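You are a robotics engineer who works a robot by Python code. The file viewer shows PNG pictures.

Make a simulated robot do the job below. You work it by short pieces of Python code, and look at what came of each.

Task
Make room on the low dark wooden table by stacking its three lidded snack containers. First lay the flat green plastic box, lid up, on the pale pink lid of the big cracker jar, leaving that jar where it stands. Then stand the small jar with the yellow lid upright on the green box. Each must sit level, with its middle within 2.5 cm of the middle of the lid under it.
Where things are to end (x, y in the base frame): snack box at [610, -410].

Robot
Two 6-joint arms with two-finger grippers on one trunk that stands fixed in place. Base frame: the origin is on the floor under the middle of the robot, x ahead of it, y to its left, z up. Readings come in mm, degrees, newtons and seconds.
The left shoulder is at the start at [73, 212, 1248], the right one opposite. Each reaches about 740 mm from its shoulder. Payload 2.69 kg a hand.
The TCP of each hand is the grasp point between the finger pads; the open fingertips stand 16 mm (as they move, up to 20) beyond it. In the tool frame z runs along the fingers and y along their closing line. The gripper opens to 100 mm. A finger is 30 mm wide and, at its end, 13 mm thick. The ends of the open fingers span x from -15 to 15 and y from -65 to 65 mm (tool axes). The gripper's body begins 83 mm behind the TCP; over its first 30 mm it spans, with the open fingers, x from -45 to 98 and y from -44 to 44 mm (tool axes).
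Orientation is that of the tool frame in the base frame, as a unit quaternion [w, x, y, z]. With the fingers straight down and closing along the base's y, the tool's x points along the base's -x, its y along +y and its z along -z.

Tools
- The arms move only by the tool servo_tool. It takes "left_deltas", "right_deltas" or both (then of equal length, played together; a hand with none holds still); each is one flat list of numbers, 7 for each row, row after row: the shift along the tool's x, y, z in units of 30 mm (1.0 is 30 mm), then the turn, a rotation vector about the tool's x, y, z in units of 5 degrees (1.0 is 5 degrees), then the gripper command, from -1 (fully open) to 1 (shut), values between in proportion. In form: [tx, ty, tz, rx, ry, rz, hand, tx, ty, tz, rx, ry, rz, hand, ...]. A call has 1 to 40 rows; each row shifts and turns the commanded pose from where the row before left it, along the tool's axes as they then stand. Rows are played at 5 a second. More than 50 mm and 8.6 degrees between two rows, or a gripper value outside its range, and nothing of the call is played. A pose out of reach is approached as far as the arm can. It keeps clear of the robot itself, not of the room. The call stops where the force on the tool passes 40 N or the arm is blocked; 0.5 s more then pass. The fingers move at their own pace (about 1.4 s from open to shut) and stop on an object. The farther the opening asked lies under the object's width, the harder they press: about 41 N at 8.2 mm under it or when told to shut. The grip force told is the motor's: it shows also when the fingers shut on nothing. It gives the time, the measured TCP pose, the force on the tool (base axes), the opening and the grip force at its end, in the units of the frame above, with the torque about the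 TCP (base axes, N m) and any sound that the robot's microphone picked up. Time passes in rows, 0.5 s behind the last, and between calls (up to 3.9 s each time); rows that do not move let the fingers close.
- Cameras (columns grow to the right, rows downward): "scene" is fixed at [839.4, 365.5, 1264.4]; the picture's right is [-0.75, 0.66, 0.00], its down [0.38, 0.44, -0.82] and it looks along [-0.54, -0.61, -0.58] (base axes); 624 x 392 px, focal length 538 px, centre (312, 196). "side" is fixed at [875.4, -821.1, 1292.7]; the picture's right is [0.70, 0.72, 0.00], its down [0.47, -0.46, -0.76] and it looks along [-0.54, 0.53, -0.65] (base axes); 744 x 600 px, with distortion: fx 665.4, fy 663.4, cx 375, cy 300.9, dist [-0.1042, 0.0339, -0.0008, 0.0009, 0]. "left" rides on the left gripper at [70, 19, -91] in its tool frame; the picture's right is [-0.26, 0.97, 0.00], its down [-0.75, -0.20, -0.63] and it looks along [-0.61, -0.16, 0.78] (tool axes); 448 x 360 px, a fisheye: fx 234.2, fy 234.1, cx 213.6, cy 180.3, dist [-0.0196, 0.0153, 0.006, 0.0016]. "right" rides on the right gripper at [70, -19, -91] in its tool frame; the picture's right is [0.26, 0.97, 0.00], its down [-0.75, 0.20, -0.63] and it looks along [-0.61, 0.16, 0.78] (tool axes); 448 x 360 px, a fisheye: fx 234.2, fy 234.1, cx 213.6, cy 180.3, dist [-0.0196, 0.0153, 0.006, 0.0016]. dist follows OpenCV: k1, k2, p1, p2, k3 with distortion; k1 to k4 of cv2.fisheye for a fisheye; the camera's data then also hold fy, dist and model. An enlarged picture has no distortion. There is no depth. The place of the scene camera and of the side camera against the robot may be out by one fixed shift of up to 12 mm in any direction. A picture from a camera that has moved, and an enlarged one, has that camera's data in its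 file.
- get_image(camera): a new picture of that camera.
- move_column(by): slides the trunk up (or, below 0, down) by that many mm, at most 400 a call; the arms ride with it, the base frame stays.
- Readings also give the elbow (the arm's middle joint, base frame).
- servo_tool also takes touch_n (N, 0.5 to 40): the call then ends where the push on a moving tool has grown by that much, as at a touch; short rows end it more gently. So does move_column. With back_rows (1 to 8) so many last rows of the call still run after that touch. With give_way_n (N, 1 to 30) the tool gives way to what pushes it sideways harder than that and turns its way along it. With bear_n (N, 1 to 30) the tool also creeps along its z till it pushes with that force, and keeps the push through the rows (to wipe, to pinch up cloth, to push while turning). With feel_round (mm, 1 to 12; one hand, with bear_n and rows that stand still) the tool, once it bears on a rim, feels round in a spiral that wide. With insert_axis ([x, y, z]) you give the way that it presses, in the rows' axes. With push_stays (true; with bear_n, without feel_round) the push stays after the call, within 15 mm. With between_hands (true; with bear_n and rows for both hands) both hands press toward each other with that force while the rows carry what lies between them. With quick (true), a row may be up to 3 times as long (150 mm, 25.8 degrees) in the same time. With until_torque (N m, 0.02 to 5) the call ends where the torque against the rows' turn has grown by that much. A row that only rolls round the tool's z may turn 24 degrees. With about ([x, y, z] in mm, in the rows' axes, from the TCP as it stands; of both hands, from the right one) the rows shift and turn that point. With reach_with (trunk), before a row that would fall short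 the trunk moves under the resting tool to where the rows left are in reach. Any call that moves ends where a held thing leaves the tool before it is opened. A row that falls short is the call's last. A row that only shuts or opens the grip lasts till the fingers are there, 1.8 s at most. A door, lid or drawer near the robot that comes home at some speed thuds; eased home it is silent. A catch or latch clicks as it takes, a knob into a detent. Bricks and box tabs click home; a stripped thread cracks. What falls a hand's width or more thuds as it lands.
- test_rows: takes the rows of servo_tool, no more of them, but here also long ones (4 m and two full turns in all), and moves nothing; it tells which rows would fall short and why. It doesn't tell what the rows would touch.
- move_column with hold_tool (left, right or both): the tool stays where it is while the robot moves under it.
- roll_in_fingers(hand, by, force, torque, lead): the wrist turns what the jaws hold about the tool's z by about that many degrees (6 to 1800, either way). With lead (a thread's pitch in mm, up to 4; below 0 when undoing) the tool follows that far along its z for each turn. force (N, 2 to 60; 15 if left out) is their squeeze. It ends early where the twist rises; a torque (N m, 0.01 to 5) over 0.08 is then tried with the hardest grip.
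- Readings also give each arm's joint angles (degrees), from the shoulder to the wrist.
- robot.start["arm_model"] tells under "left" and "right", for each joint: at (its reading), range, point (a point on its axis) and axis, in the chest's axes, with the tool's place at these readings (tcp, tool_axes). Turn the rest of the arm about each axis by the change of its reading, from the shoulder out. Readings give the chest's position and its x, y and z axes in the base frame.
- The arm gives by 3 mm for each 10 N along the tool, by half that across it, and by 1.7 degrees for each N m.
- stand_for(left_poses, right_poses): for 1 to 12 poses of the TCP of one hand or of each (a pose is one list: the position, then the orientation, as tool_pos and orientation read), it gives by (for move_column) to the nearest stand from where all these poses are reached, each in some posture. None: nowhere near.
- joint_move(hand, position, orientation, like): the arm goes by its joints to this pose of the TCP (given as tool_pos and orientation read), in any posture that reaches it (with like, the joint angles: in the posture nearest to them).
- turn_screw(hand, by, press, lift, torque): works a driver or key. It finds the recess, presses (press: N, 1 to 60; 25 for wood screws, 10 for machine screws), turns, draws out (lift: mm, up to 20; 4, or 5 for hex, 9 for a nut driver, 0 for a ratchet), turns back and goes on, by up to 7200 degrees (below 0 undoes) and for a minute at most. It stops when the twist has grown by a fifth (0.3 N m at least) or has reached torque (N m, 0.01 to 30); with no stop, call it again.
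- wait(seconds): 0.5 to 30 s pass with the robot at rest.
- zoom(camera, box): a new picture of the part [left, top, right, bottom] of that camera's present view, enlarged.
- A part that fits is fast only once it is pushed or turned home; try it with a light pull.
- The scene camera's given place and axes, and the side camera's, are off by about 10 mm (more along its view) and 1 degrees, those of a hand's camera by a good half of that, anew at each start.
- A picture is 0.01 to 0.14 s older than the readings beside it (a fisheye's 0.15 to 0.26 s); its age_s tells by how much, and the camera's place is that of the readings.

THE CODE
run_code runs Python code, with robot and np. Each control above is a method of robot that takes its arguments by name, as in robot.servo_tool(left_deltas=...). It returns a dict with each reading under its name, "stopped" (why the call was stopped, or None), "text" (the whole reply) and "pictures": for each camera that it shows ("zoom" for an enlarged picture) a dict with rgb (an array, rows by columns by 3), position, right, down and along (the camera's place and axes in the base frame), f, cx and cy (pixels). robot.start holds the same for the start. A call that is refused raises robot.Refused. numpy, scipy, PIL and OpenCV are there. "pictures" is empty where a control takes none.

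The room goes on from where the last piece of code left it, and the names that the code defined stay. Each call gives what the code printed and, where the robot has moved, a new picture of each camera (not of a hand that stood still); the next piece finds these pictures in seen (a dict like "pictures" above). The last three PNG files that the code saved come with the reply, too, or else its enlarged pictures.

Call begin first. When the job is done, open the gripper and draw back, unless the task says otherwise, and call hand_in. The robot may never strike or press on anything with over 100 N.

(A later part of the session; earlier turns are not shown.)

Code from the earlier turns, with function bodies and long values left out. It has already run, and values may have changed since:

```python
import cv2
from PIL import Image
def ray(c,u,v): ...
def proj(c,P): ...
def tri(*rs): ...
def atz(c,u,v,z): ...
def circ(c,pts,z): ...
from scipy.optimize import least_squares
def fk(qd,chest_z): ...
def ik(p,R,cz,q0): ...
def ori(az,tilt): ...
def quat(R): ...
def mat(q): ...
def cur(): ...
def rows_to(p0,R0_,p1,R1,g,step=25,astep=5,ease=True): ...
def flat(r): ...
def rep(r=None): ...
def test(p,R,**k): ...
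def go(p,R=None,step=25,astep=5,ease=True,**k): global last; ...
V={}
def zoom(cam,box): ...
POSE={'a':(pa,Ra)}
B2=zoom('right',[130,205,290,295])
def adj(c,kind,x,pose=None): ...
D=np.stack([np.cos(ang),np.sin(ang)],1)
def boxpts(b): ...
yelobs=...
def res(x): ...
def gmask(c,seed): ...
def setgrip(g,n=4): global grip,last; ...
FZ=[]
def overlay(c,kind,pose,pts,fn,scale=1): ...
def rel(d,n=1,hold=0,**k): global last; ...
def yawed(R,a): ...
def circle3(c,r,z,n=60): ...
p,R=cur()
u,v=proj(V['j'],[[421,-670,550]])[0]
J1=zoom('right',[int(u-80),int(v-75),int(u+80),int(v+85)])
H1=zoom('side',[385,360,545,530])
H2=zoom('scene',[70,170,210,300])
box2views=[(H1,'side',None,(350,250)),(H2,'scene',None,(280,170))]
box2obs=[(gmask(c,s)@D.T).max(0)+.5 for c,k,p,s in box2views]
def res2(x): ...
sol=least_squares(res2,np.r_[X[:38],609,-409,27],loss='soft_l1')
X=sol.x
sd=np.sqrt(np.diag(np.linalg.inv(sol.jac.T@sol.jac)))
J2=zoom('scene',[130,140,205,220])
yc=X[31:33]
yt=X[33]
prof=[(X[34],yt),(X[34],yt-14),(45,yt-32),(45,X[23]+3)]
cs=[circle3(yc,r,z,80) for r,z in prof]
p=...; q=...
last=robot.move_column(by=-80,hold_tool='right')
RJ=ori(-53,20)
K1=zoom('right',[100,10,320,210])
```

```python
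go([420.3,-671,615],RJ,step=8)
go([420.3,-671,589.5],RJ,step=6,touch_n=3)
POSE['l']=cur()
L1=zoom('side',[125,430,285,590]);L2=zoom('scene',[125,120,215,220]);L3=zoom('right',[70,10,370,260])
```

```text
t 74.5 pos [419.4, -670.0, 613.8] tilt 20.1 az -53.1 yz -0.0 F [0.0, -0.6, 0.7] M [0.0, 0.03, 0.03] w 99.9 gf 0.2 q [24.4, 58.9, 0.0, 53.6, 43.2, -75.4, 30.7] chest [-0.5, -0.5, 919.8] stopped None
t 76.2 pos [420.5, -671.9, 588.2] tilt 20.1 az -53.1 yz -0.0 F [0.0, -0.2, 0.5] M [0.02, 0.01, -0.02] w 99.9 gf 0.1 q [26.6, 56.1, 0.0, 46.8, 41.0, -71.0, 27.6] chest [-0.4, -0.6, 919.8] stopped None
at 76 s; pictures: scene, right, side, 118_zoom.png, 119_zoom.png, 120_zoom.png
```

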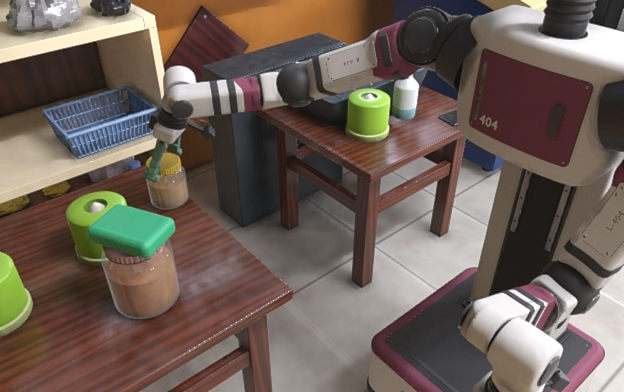

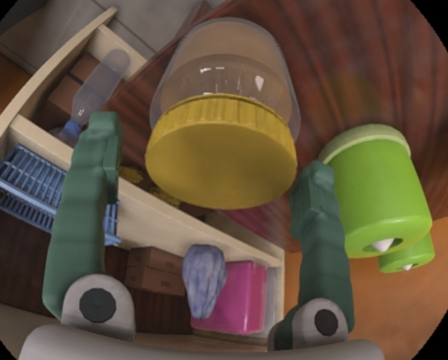

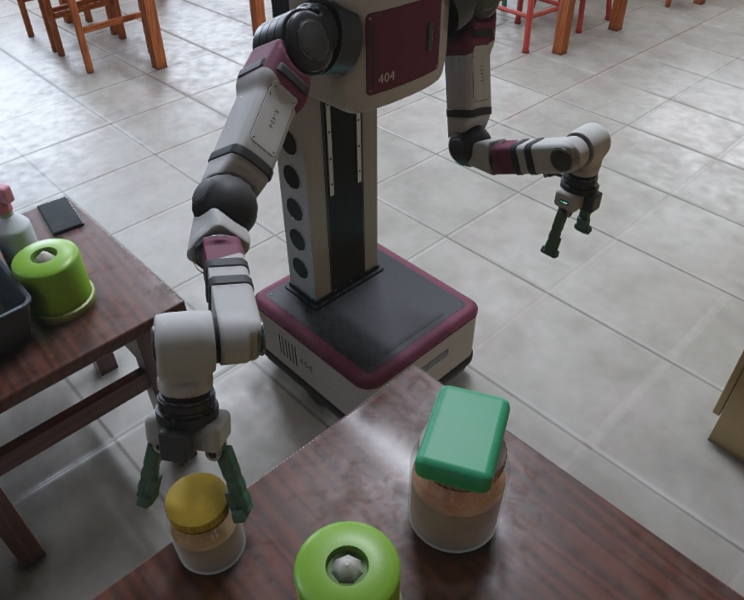

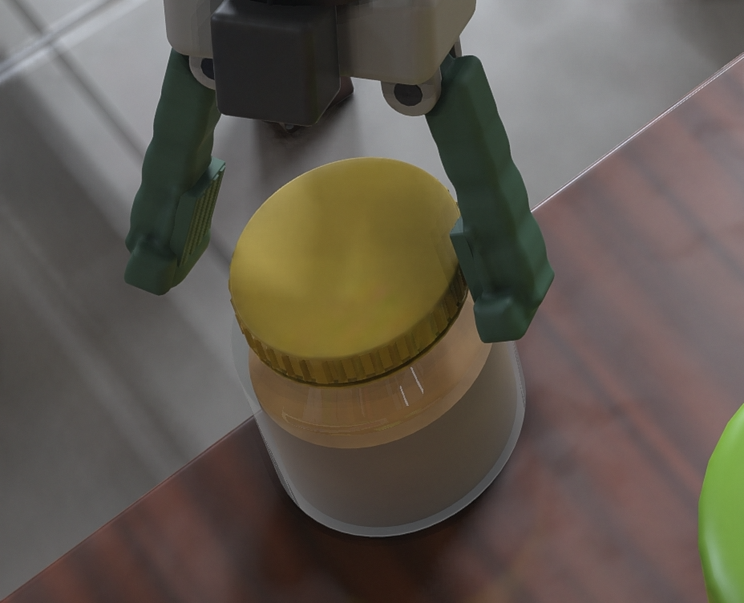

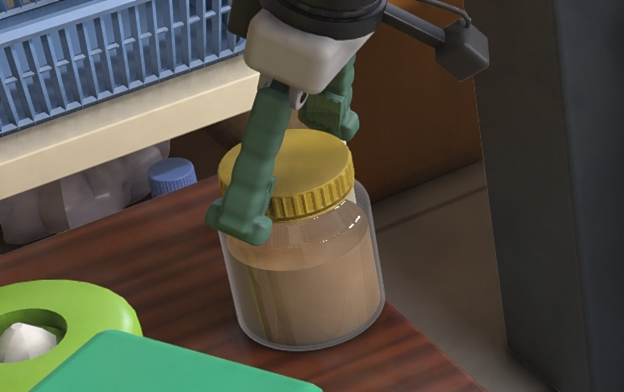

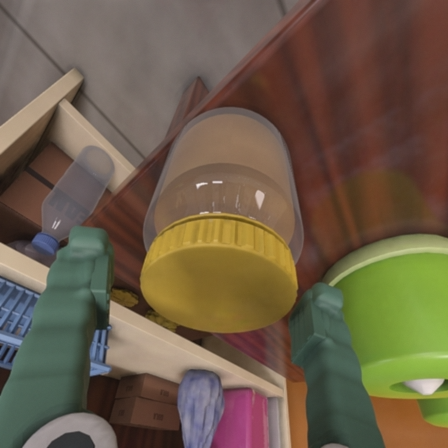

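```python
p,R=cur()
fing=[[p+R@np.array([x,s*y,z]) for x in np.linspace(-15,15,7) for y,z in ((52,16),(65,16),(50,0))] for s in (-1,1)]
overlay(L1,'side',None,fing+cs[:2],'o1.png',2);overlay(L2,'scene',None,fing+cs[:2],'o2.png',2);overlay(L3,'h','l',fing+cs[:2],'o3.png',2)
def circ3(c,pts,r):
    def f(x):
        return [np.linalg.norm(atz(c,u,v,x[2]).astype(float)[:2]-x[:2])-r for u,v in pts]
    return f
```

```text
at 76 s; pictures: o1.png, o2.png, o3.png
```

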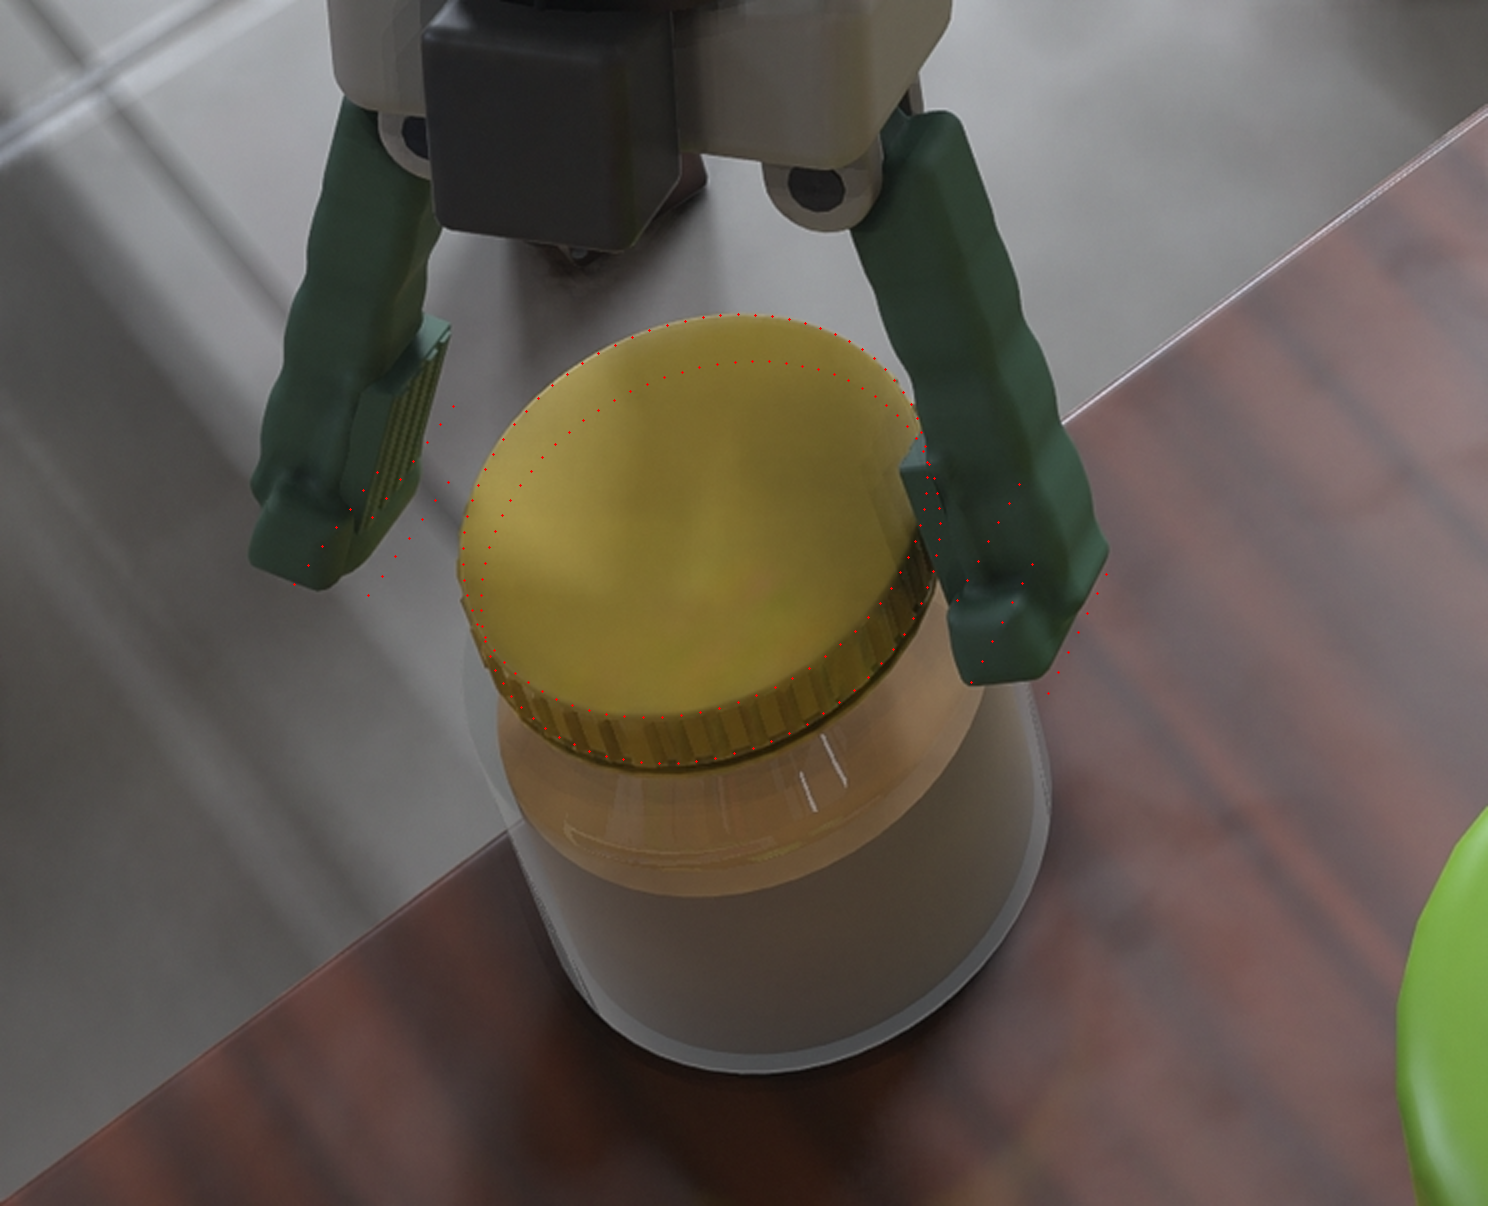

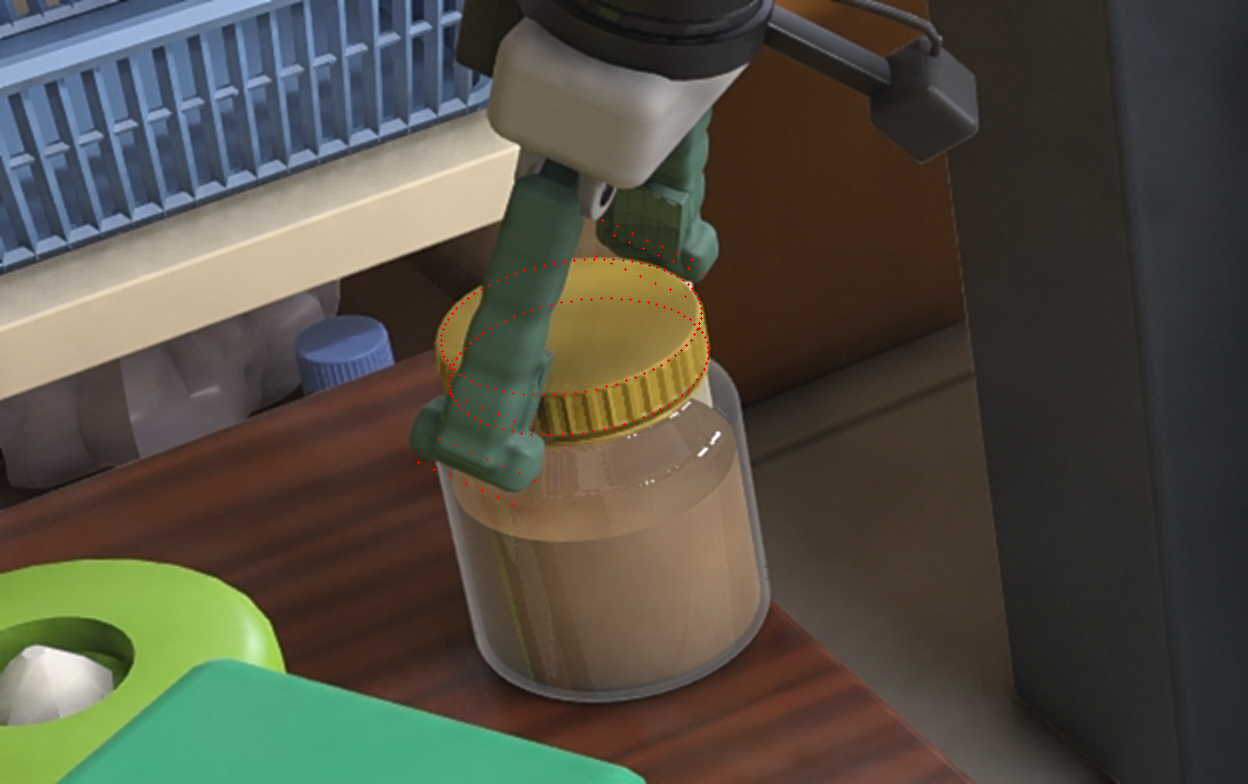

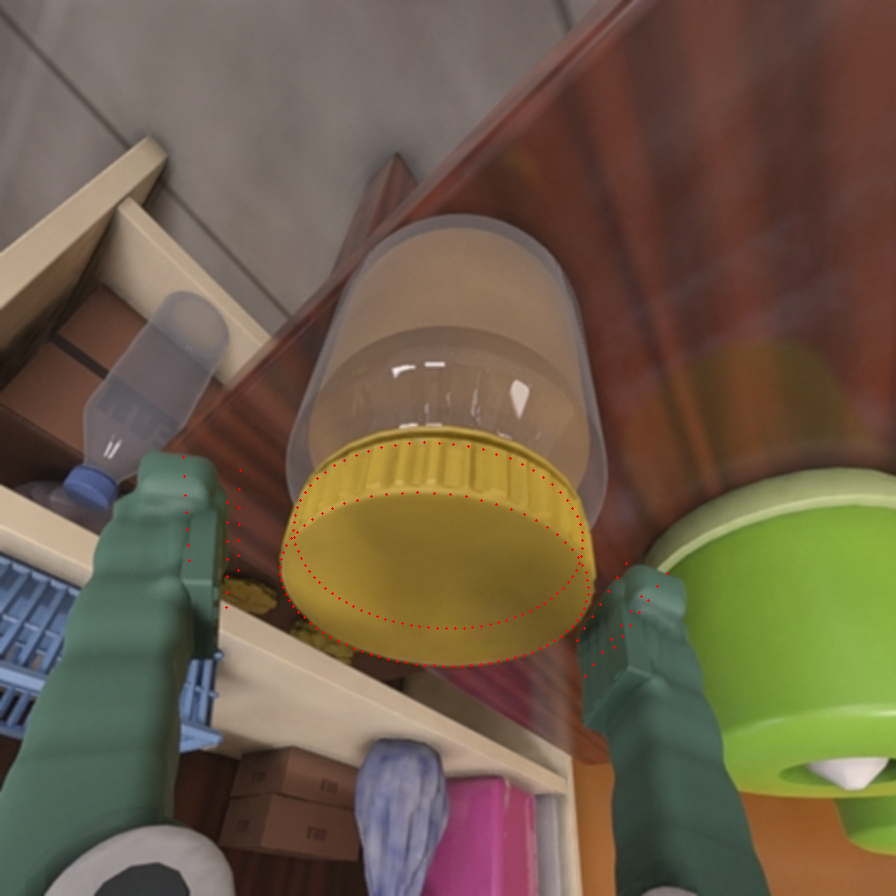

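```python
p,R=cur()
rel(R[:,1]*2+[0,0,-0.5],2,1)
r0=robot.wait(seconds=1.0);print(r0['right_ft_force'])
gs=[-0.9,-0.8,-0.72,-0.66,-0.6,-0.54]
last=robot.servo_tool(right_deltas=flat([[0,0,0,0,0,0,g] for g in gs]+[[0,0,0,0,0,0,gs[-1]]]*2));grip=gs[-1];rep()
setgrip(-0.3,4)
L1=zoom('side',[125,430,285,590]);L2=zoom('scene',[125,120,215,220])
```

```text
t 77.0 pos [422.7, -669.8, 589.5] tilt 20.1 az -52.7 yz 0.1 F [-0.8, -0.7, -0.4] M [-0.05, -0.01, -0.02] w 99.9 gf 0.1 q [27.3, 55.7, 0.0, 46.1, 40.5, -70.9, 27.4] chest [-0.4, -0.5, 919.8] stopped None
[0.6, 0.3, 0.5]
t 80.3 pos [422.4, -669.5, 589.2] tilt 19.9 az -52.6 yz 0.1 F [0.2, 0.7, 0.5] M [0.01, 0.01, -0.04] w 77.0 gf 1.2 q [27.3, 55.7, 0.0, 45.9, 40.5, -70.9, 27.2] chest [-0.5, -0.4, 919.8] stopped None
t 81.9 pos [422.4, -669.5, 589.1] tilt 19.9 az -52.9 yz 0.0 F [0.6, 0.2, -0.4] M [-0.04, 0.03, 0.03] w 77.1 gf 35.6 q [27.4, 55.6, 0.0, 45.9, 40.4, -71.0, 27.2] chest [-0.5, -0.4, 919.8] stopped None
at 82 s; pictures: scene, right, side, 126_zoom.png, 127_zoom.png
```

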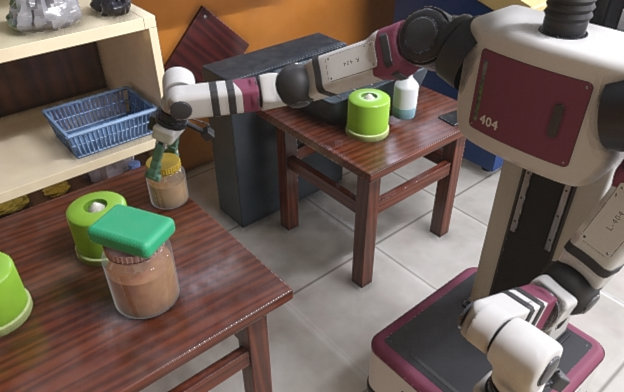

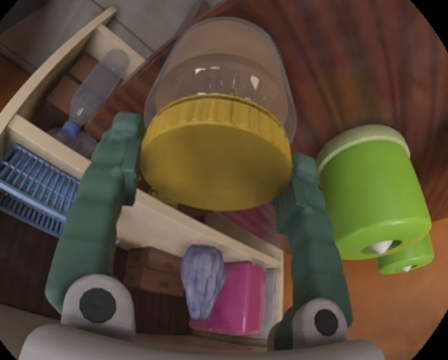

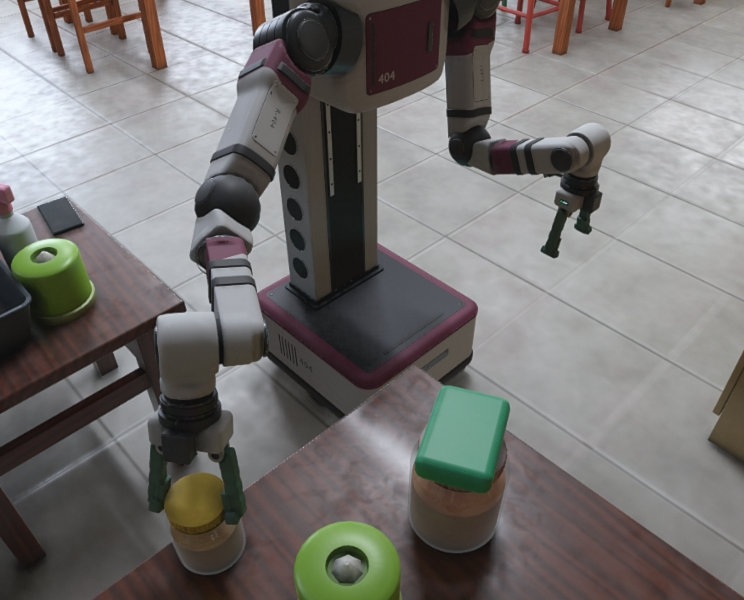

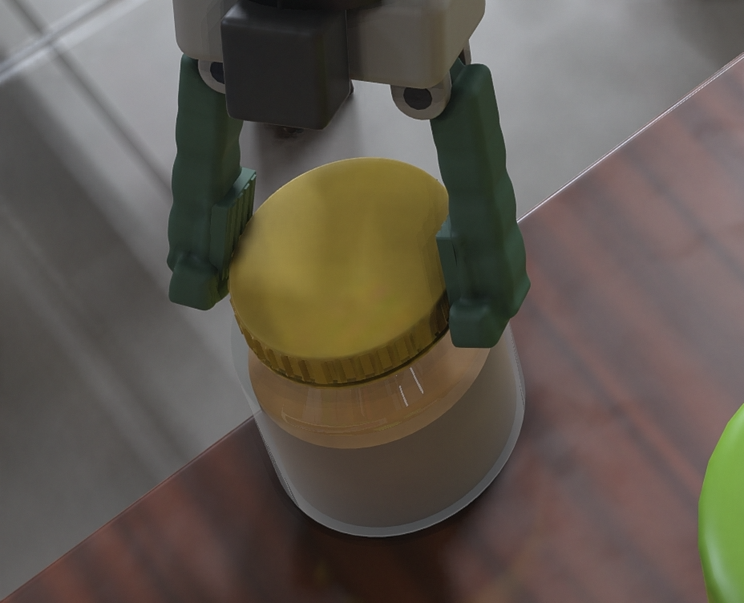

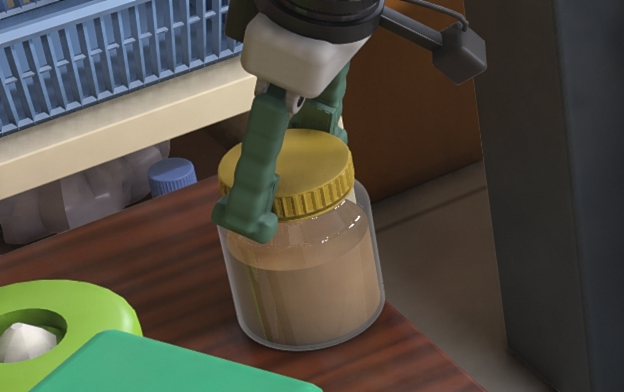

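```python
V['m0']=robot.get_image(camera='right')['pictures']['right'];POSE['m0']=cur()
rel([0,0,10],5,2)
last=robot.wait(seconds=2.0);rep()
V['m1']=robot.get_image(camera='right')['pictures']['right'];POSE['m1']=cur()
L1=zoom('side',[125,430,285,590]);L2=zoom('scene',[125,120,215,220])
Image.fromarray(np.hstack([V['m0']['rgb'],V['m1']['rgb'],cv2.absdiff(V['m0']['rgb'],V['m1']['rgb'])*3])).save('o.png')
Image.fromarray(L1['rgb']).save('o1.png');Image.fromarray(L2['rgb']).save('o2.png')
```

```text
t 83.6 pos [421.6, -671.9, 598.4] tilt 19.9 az -53.0 yz 0.0 F [-0.1, -0.8, -2.8] M [0.01, -0.02, -0.02] w 77.1 gf 34.9 q [26.5, 56.9, 0.0, 48.6, 41.4, -72.8, 28.3] chest [-0.2, -1.0, 919.8] stopped None
t 85.6 pos [421.7, -671.8, 598.3] tilt 19.9 az -53.0 yz 0.0 F [-0.4, 0.9, -2.5] M [0.04, 0.0, 0.02] w 77.1 gf 35.6 q [26.5, 56.9, 0.0, 48.6, 41.4, -72.8, 28.3] chest [-0.2, -1.1, 919.8] stopped None
at 86 s; pictures: scene, right, side, o.png, o1.png, o2.png
```

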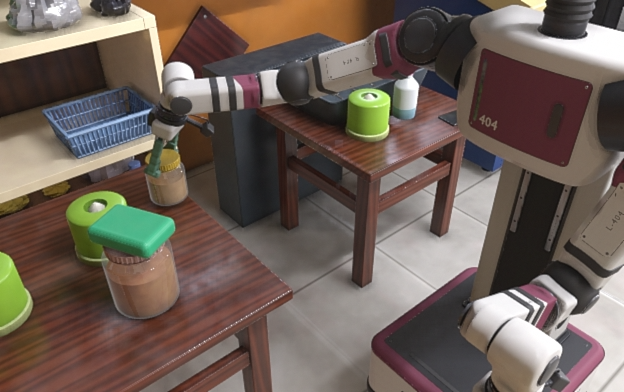

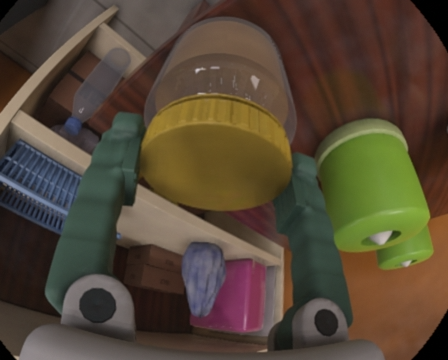

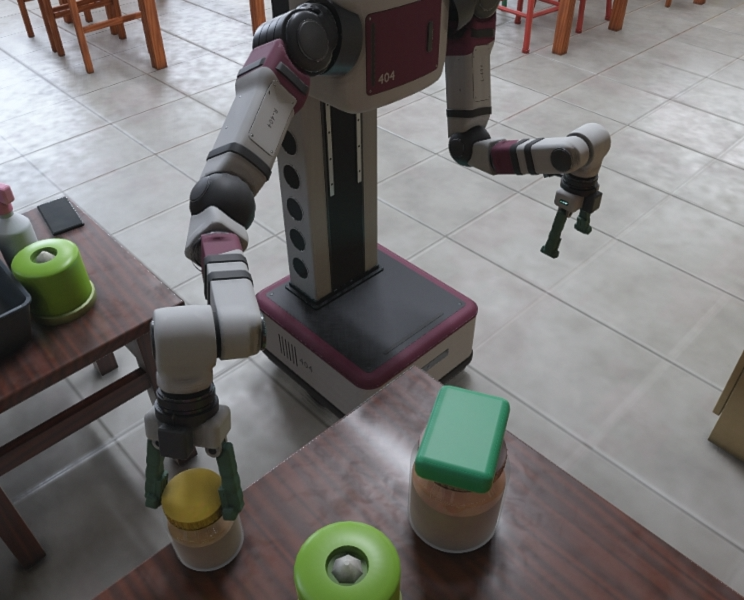

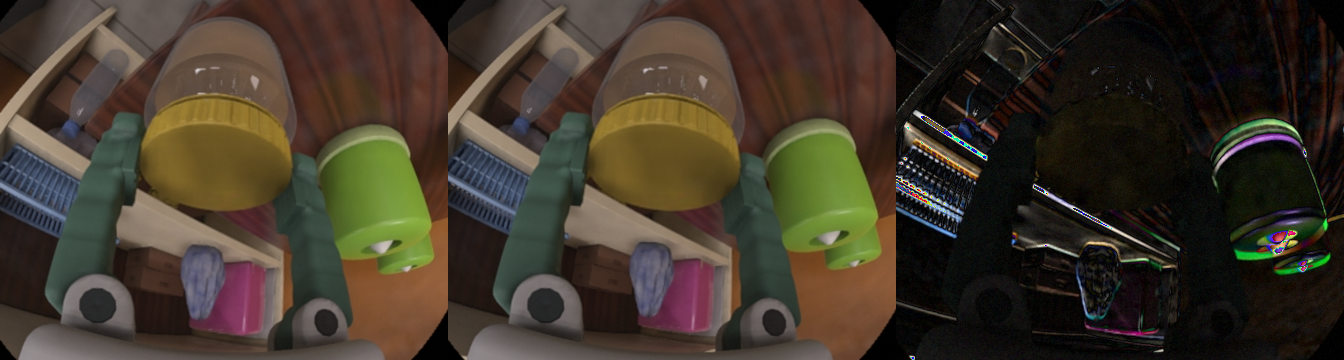

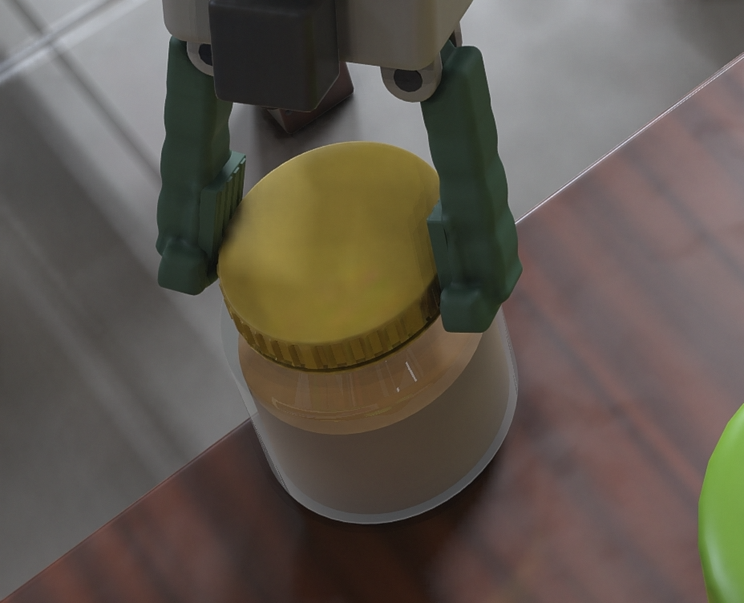

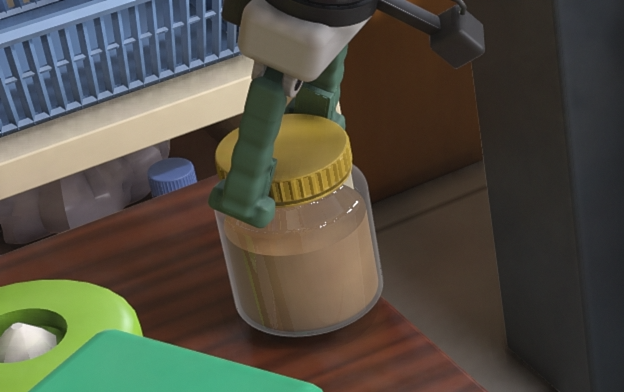

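```python
RM=POSE['m0'][1]
go([428,-655,628],RM,step=8)
last=robot.move_column(by=182);rep()
V['m2']=robot.get_image(camera='right')['pictures']['right']
Image.fromarray(np.hstack([V['m2']['rgb'],cv2.addWeighted(V['m0']['rgb'],.5,V['m2']['rgb'],.5,0)])).save('o.png')
RQ=yawed(RM,26)
off=np.r_[X[31:33],0]-np.r_[POSE['m0'][0][:2],0];print('jar minus tcp',off,'along/side',off@ori(-53,0)[:,0]*-1,off@ori(-53,0)[:,1])
test([607,-409,808],RQ,step=12,astep=2.5)
```

```text
t 87.2 pos [429.4, -655.1, 627.7] tilt 19.8 az -53.1 yz -0.0 F [0.1, -0.4, -2.3] M [0.02, -0.02, 0.03] w 77.1 gf 35.9 q [23.4, 59.2, 0.0, 60.6, 42.8, -79.8, 35.2] chest [-0.2, -1.0, 919.8] stopped None
t 90.0 pos [428.6, -653.7, 807.4] tilt 19.8 az -53.1 yz -0.0 F [0.0, 0.5, -3.3] M [-0.02, 0.0, 0.01] w 77.1 gf 35.0 q [23.1, 59.5, 0.0, 61.3, 43.1, -80.1, 35.5] chest [1.4, -0.4, 1098.9] stopped None
jar minus tcp [-1.25 -3.34  0.  ] along/side 1.9204599916414504 -3.0064786749242876
every row is in reach
at 90 s; pictures: scene, right, left, side, o.png
```

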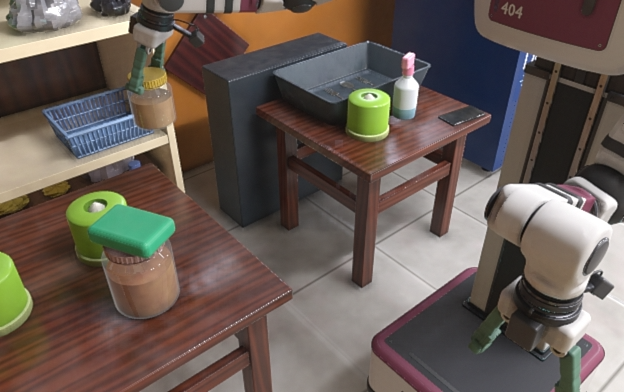

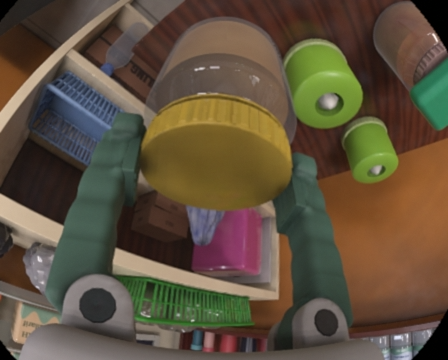

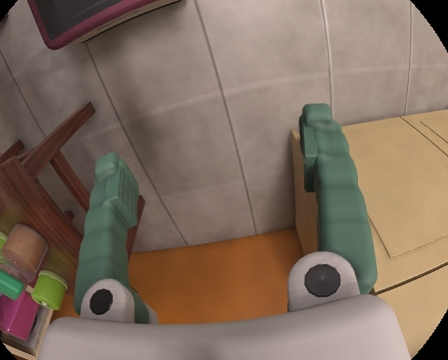

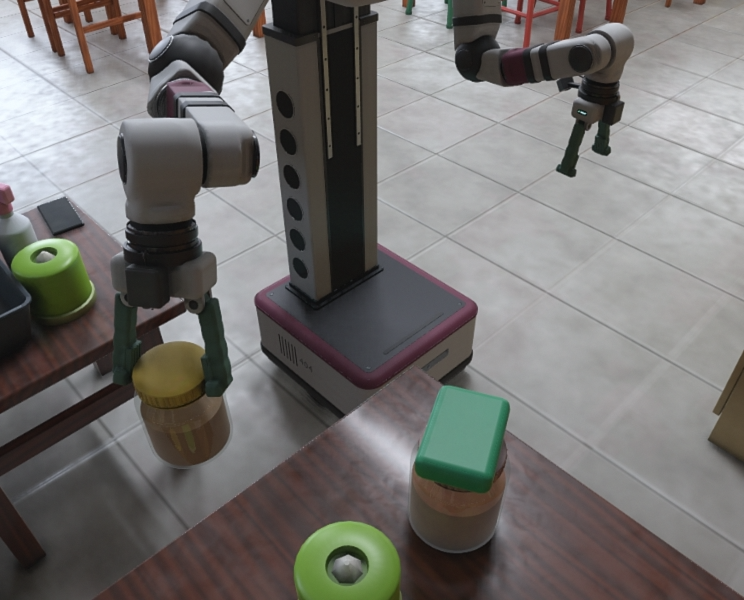

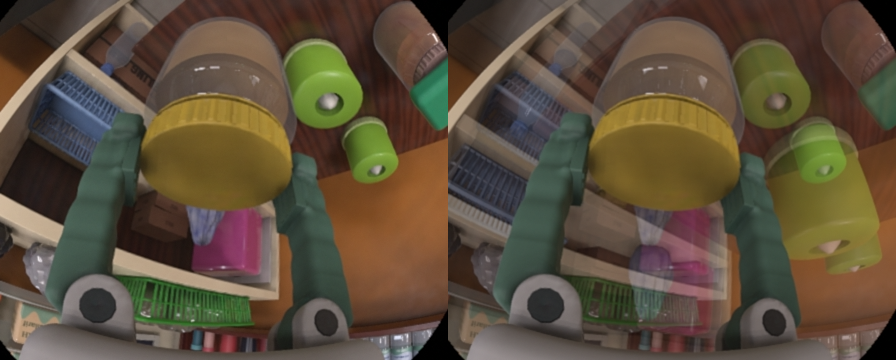

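```python
go([608,-408.5,808],RQ,step=12,astep=2.5)
last=robot.wait(seconds=0.5);rep()
POSE['n']=cur();p,R=cur()
N1=zoom('side',[380,290,560,540]);N2=zoom('scene',[60,95,210,290])
pm,Rm=POSE['m0']
JT=[(c-pm)@Rm for c in cs]
b2=X[18:27].copy();h=b2[6]-b2[5];b2[0:3]=X[38:41];b2[5]=X[29];b2[6]=X[29]+h
pts=[c@R.T+p for c in JT]+[boxpts(b2)]
print(pts[3].mean(0),b2)
overlay(N1,'side',None,pts,'o1.png',2);overlay(N2,'scene',None,pts,'o2.png',2)
```

```text
t 96.6 pos [606.3, -407.4, 813.0] tilt 19.9 az -26.5 yz 0.1 F [0.4, -0.9, -2.4] M [0.0, 0.02, 0.01] w 77.1 gf 35.1 q [47.9, 26.6, 0.0, 56.8, 15.7, -87.8, 25.0] chest [1.3, -0.0, 1098.9] stopped None
t 97.1 pos [606.2, -407.3, 812.7] tilt 19.9 az -26.5 yz 0.1 F [0.7, -0.3, -3.3] M [-0.08, -0.01, 0.01] w 77.1 gf 35.4 q [47.9, 26.6, 0.0, 56.7, 15.7, -87.7, 25.0] chest [1.3, -0.0, 1098.9] stopped None
[ 607.   -410.39  703.77] [ 608.64 -410.06   26.92   88.82  129.05  628.16  664.64   11.22   12.84]
at 97 s; pictures: scene, right, side, o1.png, o2.png
```

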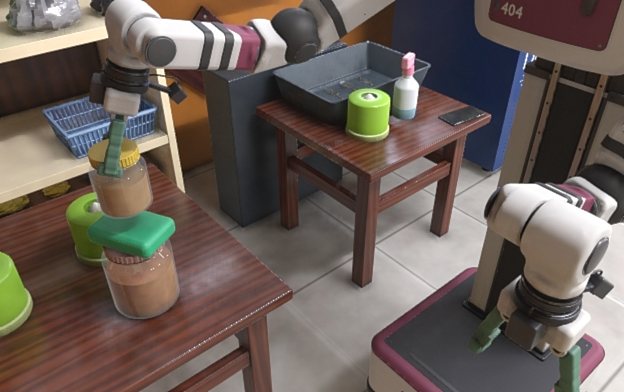

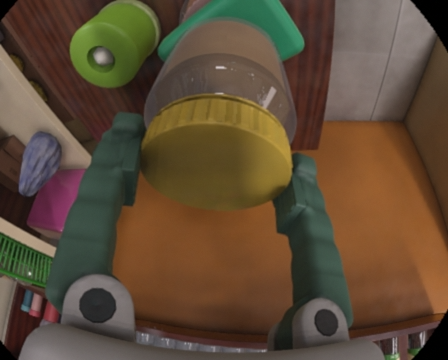

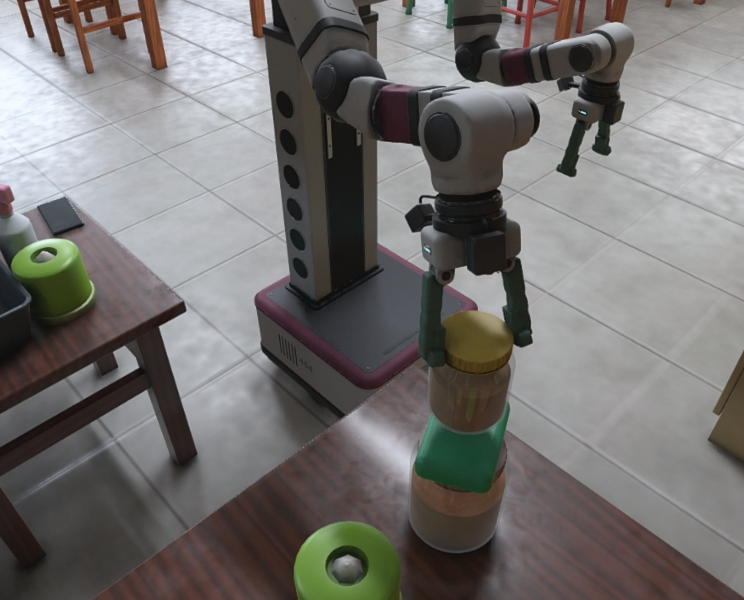

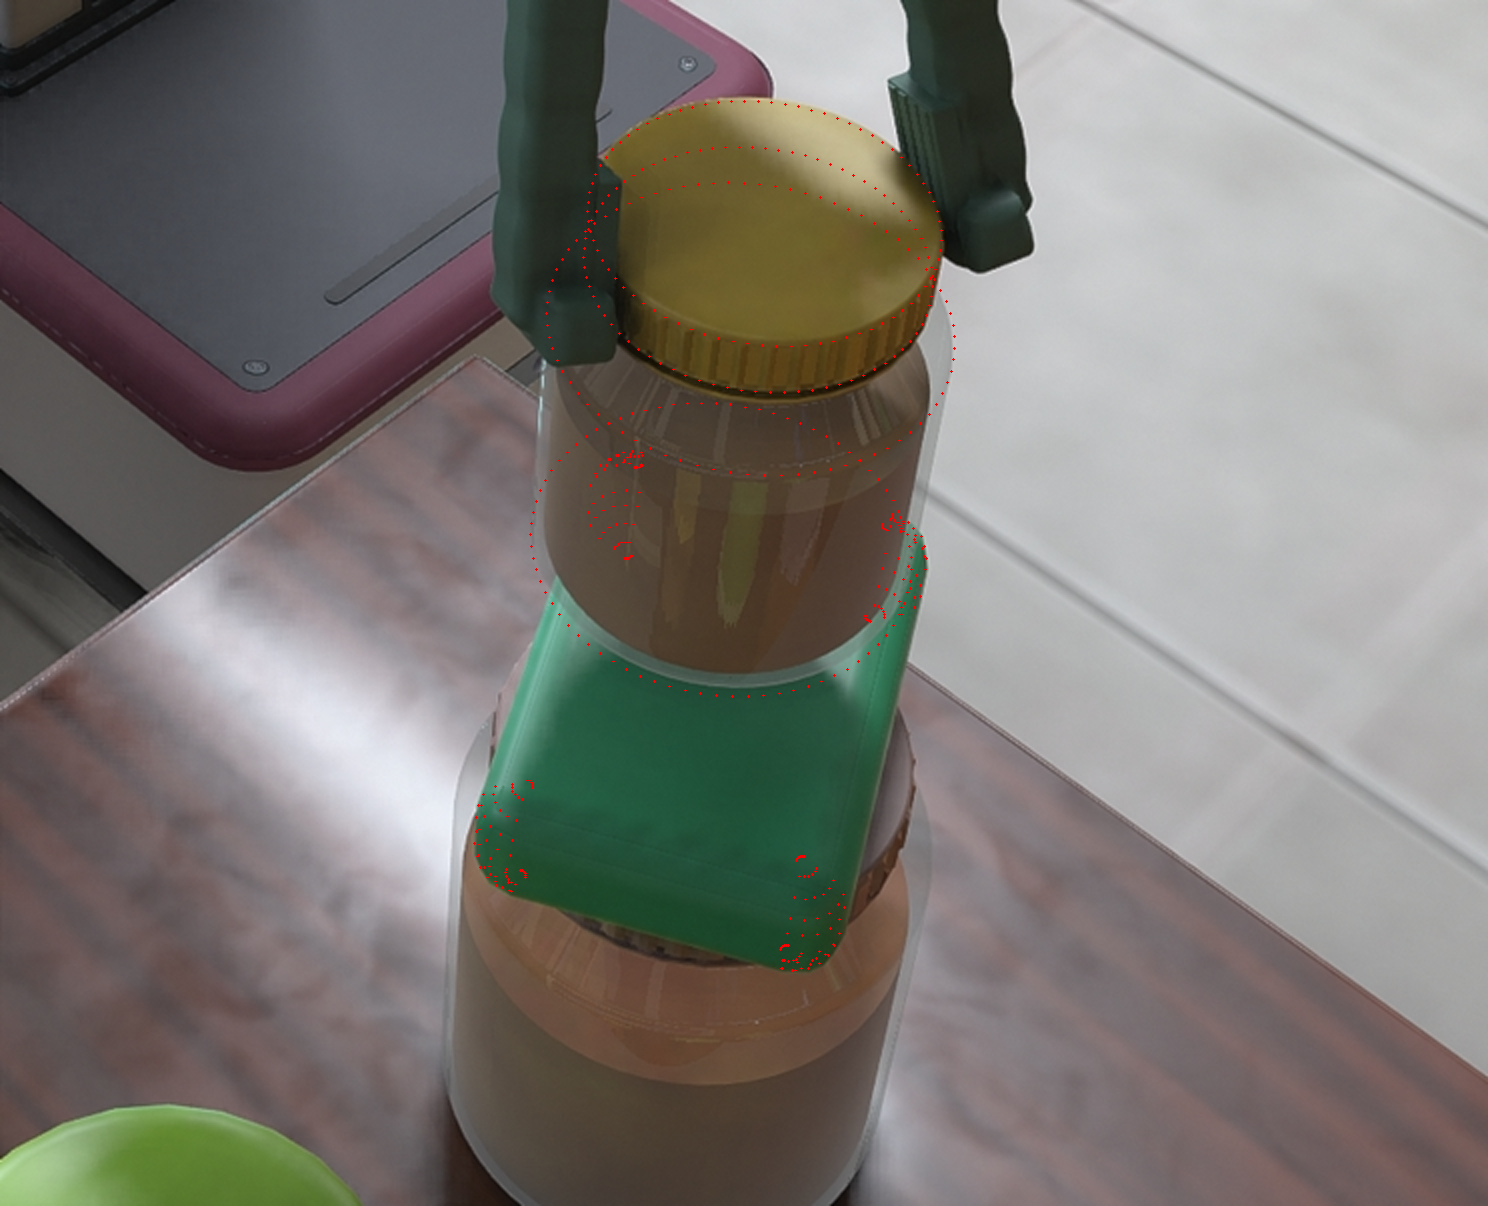

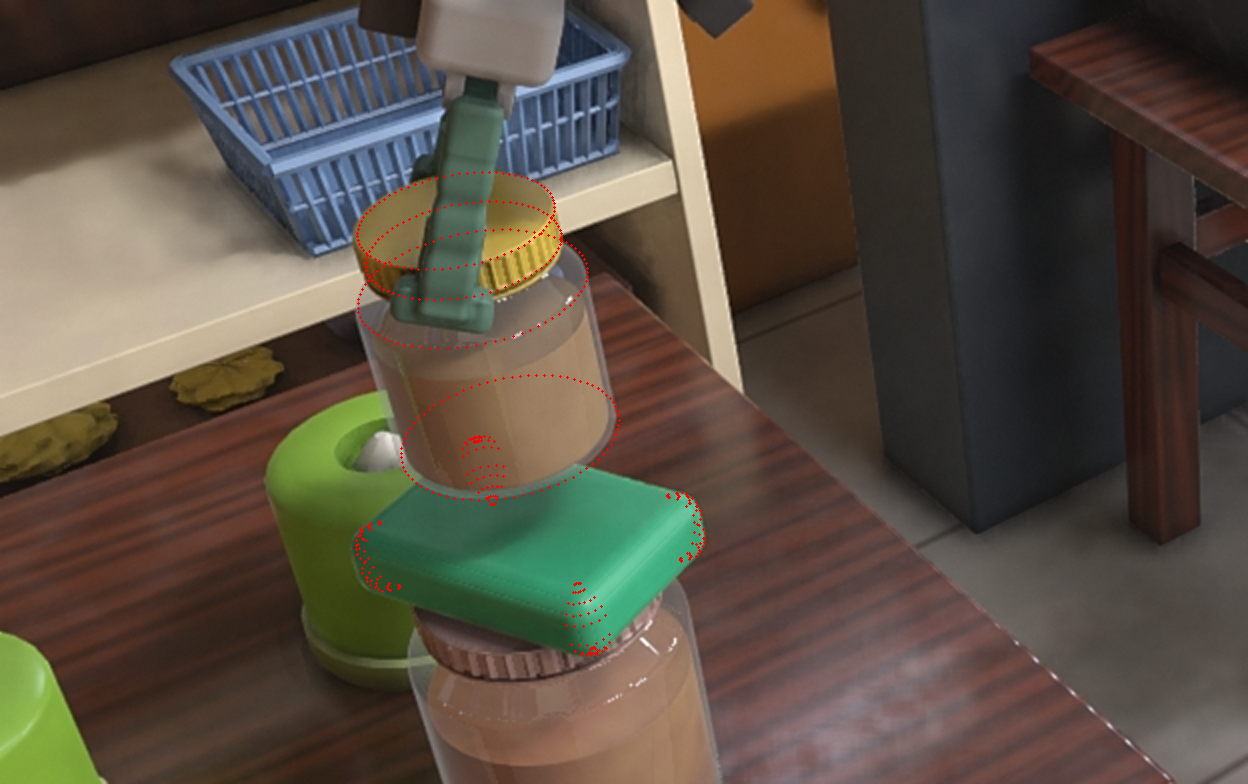

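```python
rel([1.5,0,-29],7,1,touch_n=4)
if not last['stopped']:
    rel([0,0,-18],18,0,touch_n=3.5)
last=robot.wait(seconds=1.0);rep()
N1=zoom('side',[380,310,560,540]);N2=zoom('scene',[60,110,210,290])
```

```text
t 98.9 pos [607.2, -408.3, 782.8] tilt 19.9 az -26.8 yz -0.0 F [-0.4, -0.5, -2.6] M [-0.03, 0.04, -0.02] w 77.1 gf 35.0 q [47.6, 25.3, 0.0, 50.8, 14.7, -81.7, 24.2] chest [1.3, -0.0, 1098.9] stopped None
t 102.1 pos [607.9, -407.5, 773.5] tilt 19.9 az -26.5 yz 0.1 F [-0.8, -0.6, -1.2] M [0.0, 0.01, 0.02] w 77.1 gf 35.1 q [47.7, 24.8, 0.0, 48.6, 14.4, -79.5, 24.0] chest [1.4, -0.4, 1099.5] stopped stopped in row 14 (right hand): the force on the tool changed by as much as was asked; the commanded pose now lies on the row's line, as far along as the tool got
t 103.1 pos [608.1, -407.6, 773.5] tilt 19.9 az -26.5 yz 0.1 F [-0.4, 0.2, -1.6] M [0.01, -0.01, -0.01] w 77.1 gf 35.0 q [47.7, 24.8, 0.0, 48.6, 14.4, -79.5, 24.0] chest [1.5, -0.6, 1099.5] stopped None
at 103 s; pictures: scene, right, side, 149_zoom.png, 150_zoom.png
```

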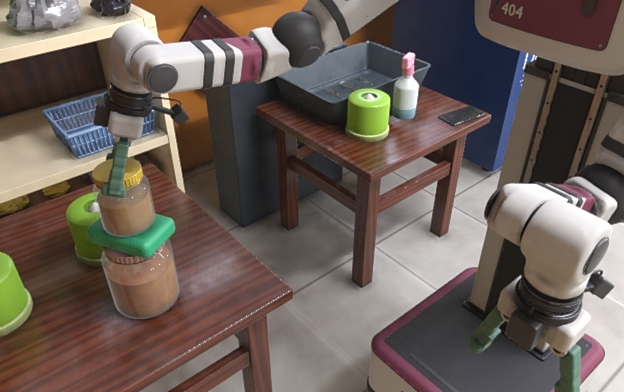

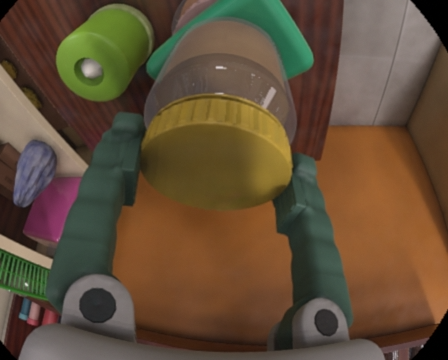

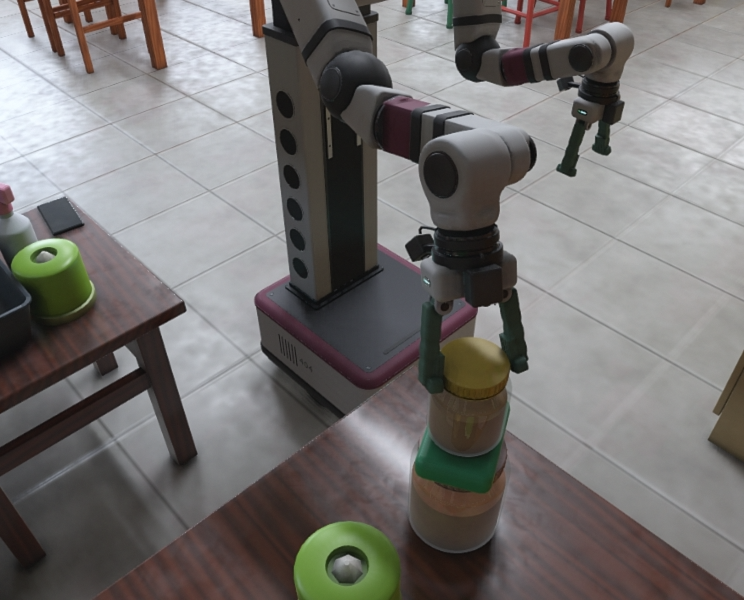

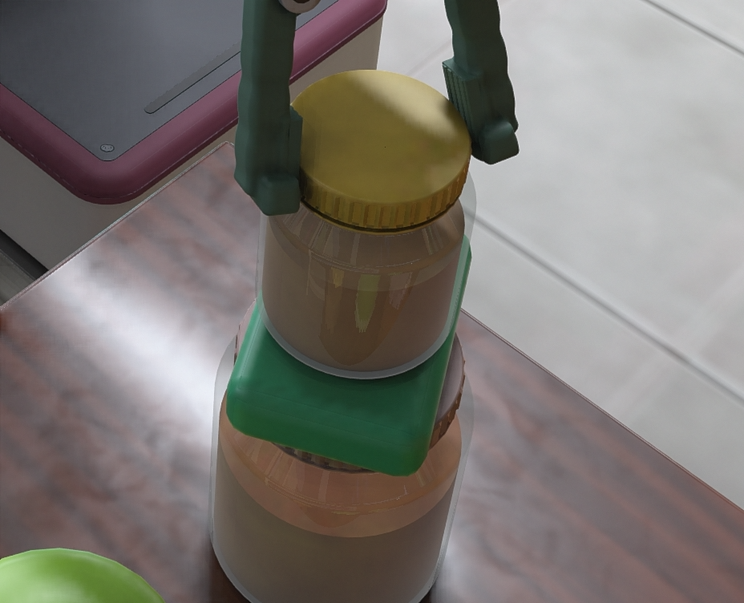

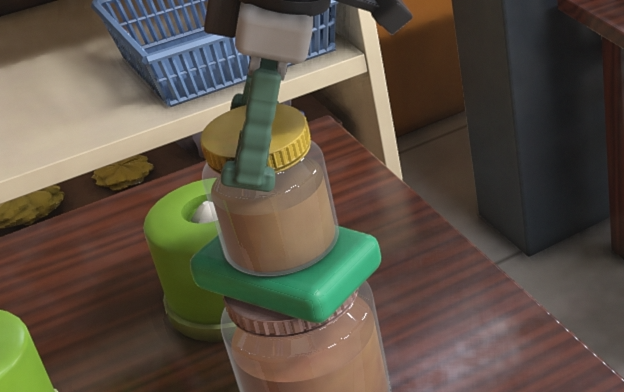

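```python
rel([0,0,-0.5],1,3)
gs=[-0.45,-0.52,-0.58,-0.65,-0.75,-0.88,-1,-1,-1]
last=robot.servo_tool(right_deltas=flat([[0,0,0,0,0,0,g] for g in gs]));grip=-1;rep()
assert last['right_width']>98
p,R=cur()
go(p-R[:,2]*45+[0,0,12],R,step=8,touch_n=4)
```

```text
t 104.0 pos [608.1, -407.6, 773.5] tilt 20.0 az -26.7 yz 0.0 F [-0.4, 0.7, -1.8] M [0.0, -0.01, -0.03] w 77.1 gf 35.2 q [47.7, 24.8, 0.0, 48.6, 14.4, -79.5, 24.0] chest [1.5, -0.6, 1099.5] stopped None
t 107.0 pos [608.4, -407.5, 773.5] tilt 20.0 az -26.7 yz 0.0 F [0.1, -0.5, 0.3] M [0.03, 0.02, 0.01] w 99.8 gf 0.0 q [47.8, 24.8, 0.0, 48.4, 14.3, -79.3, 24.0] chest [1.3, -0.4, 1099.5] stopped None
t 110.2 pos [594.1, -400.8, 826.7] tilt 20.0 az -26.7 yz 0.0 F [0.0, -0.7, -0.6] M [-0.02, -0.01, 0.01] w 99.8 gf 0.0 q [45.2, 27.0, 0.0, 65.8, 16.2, -93.9, 27.0] chest [1.3, -0.4, 1099.5] stopped None
at 110 s; pictures: scene, right, side
```

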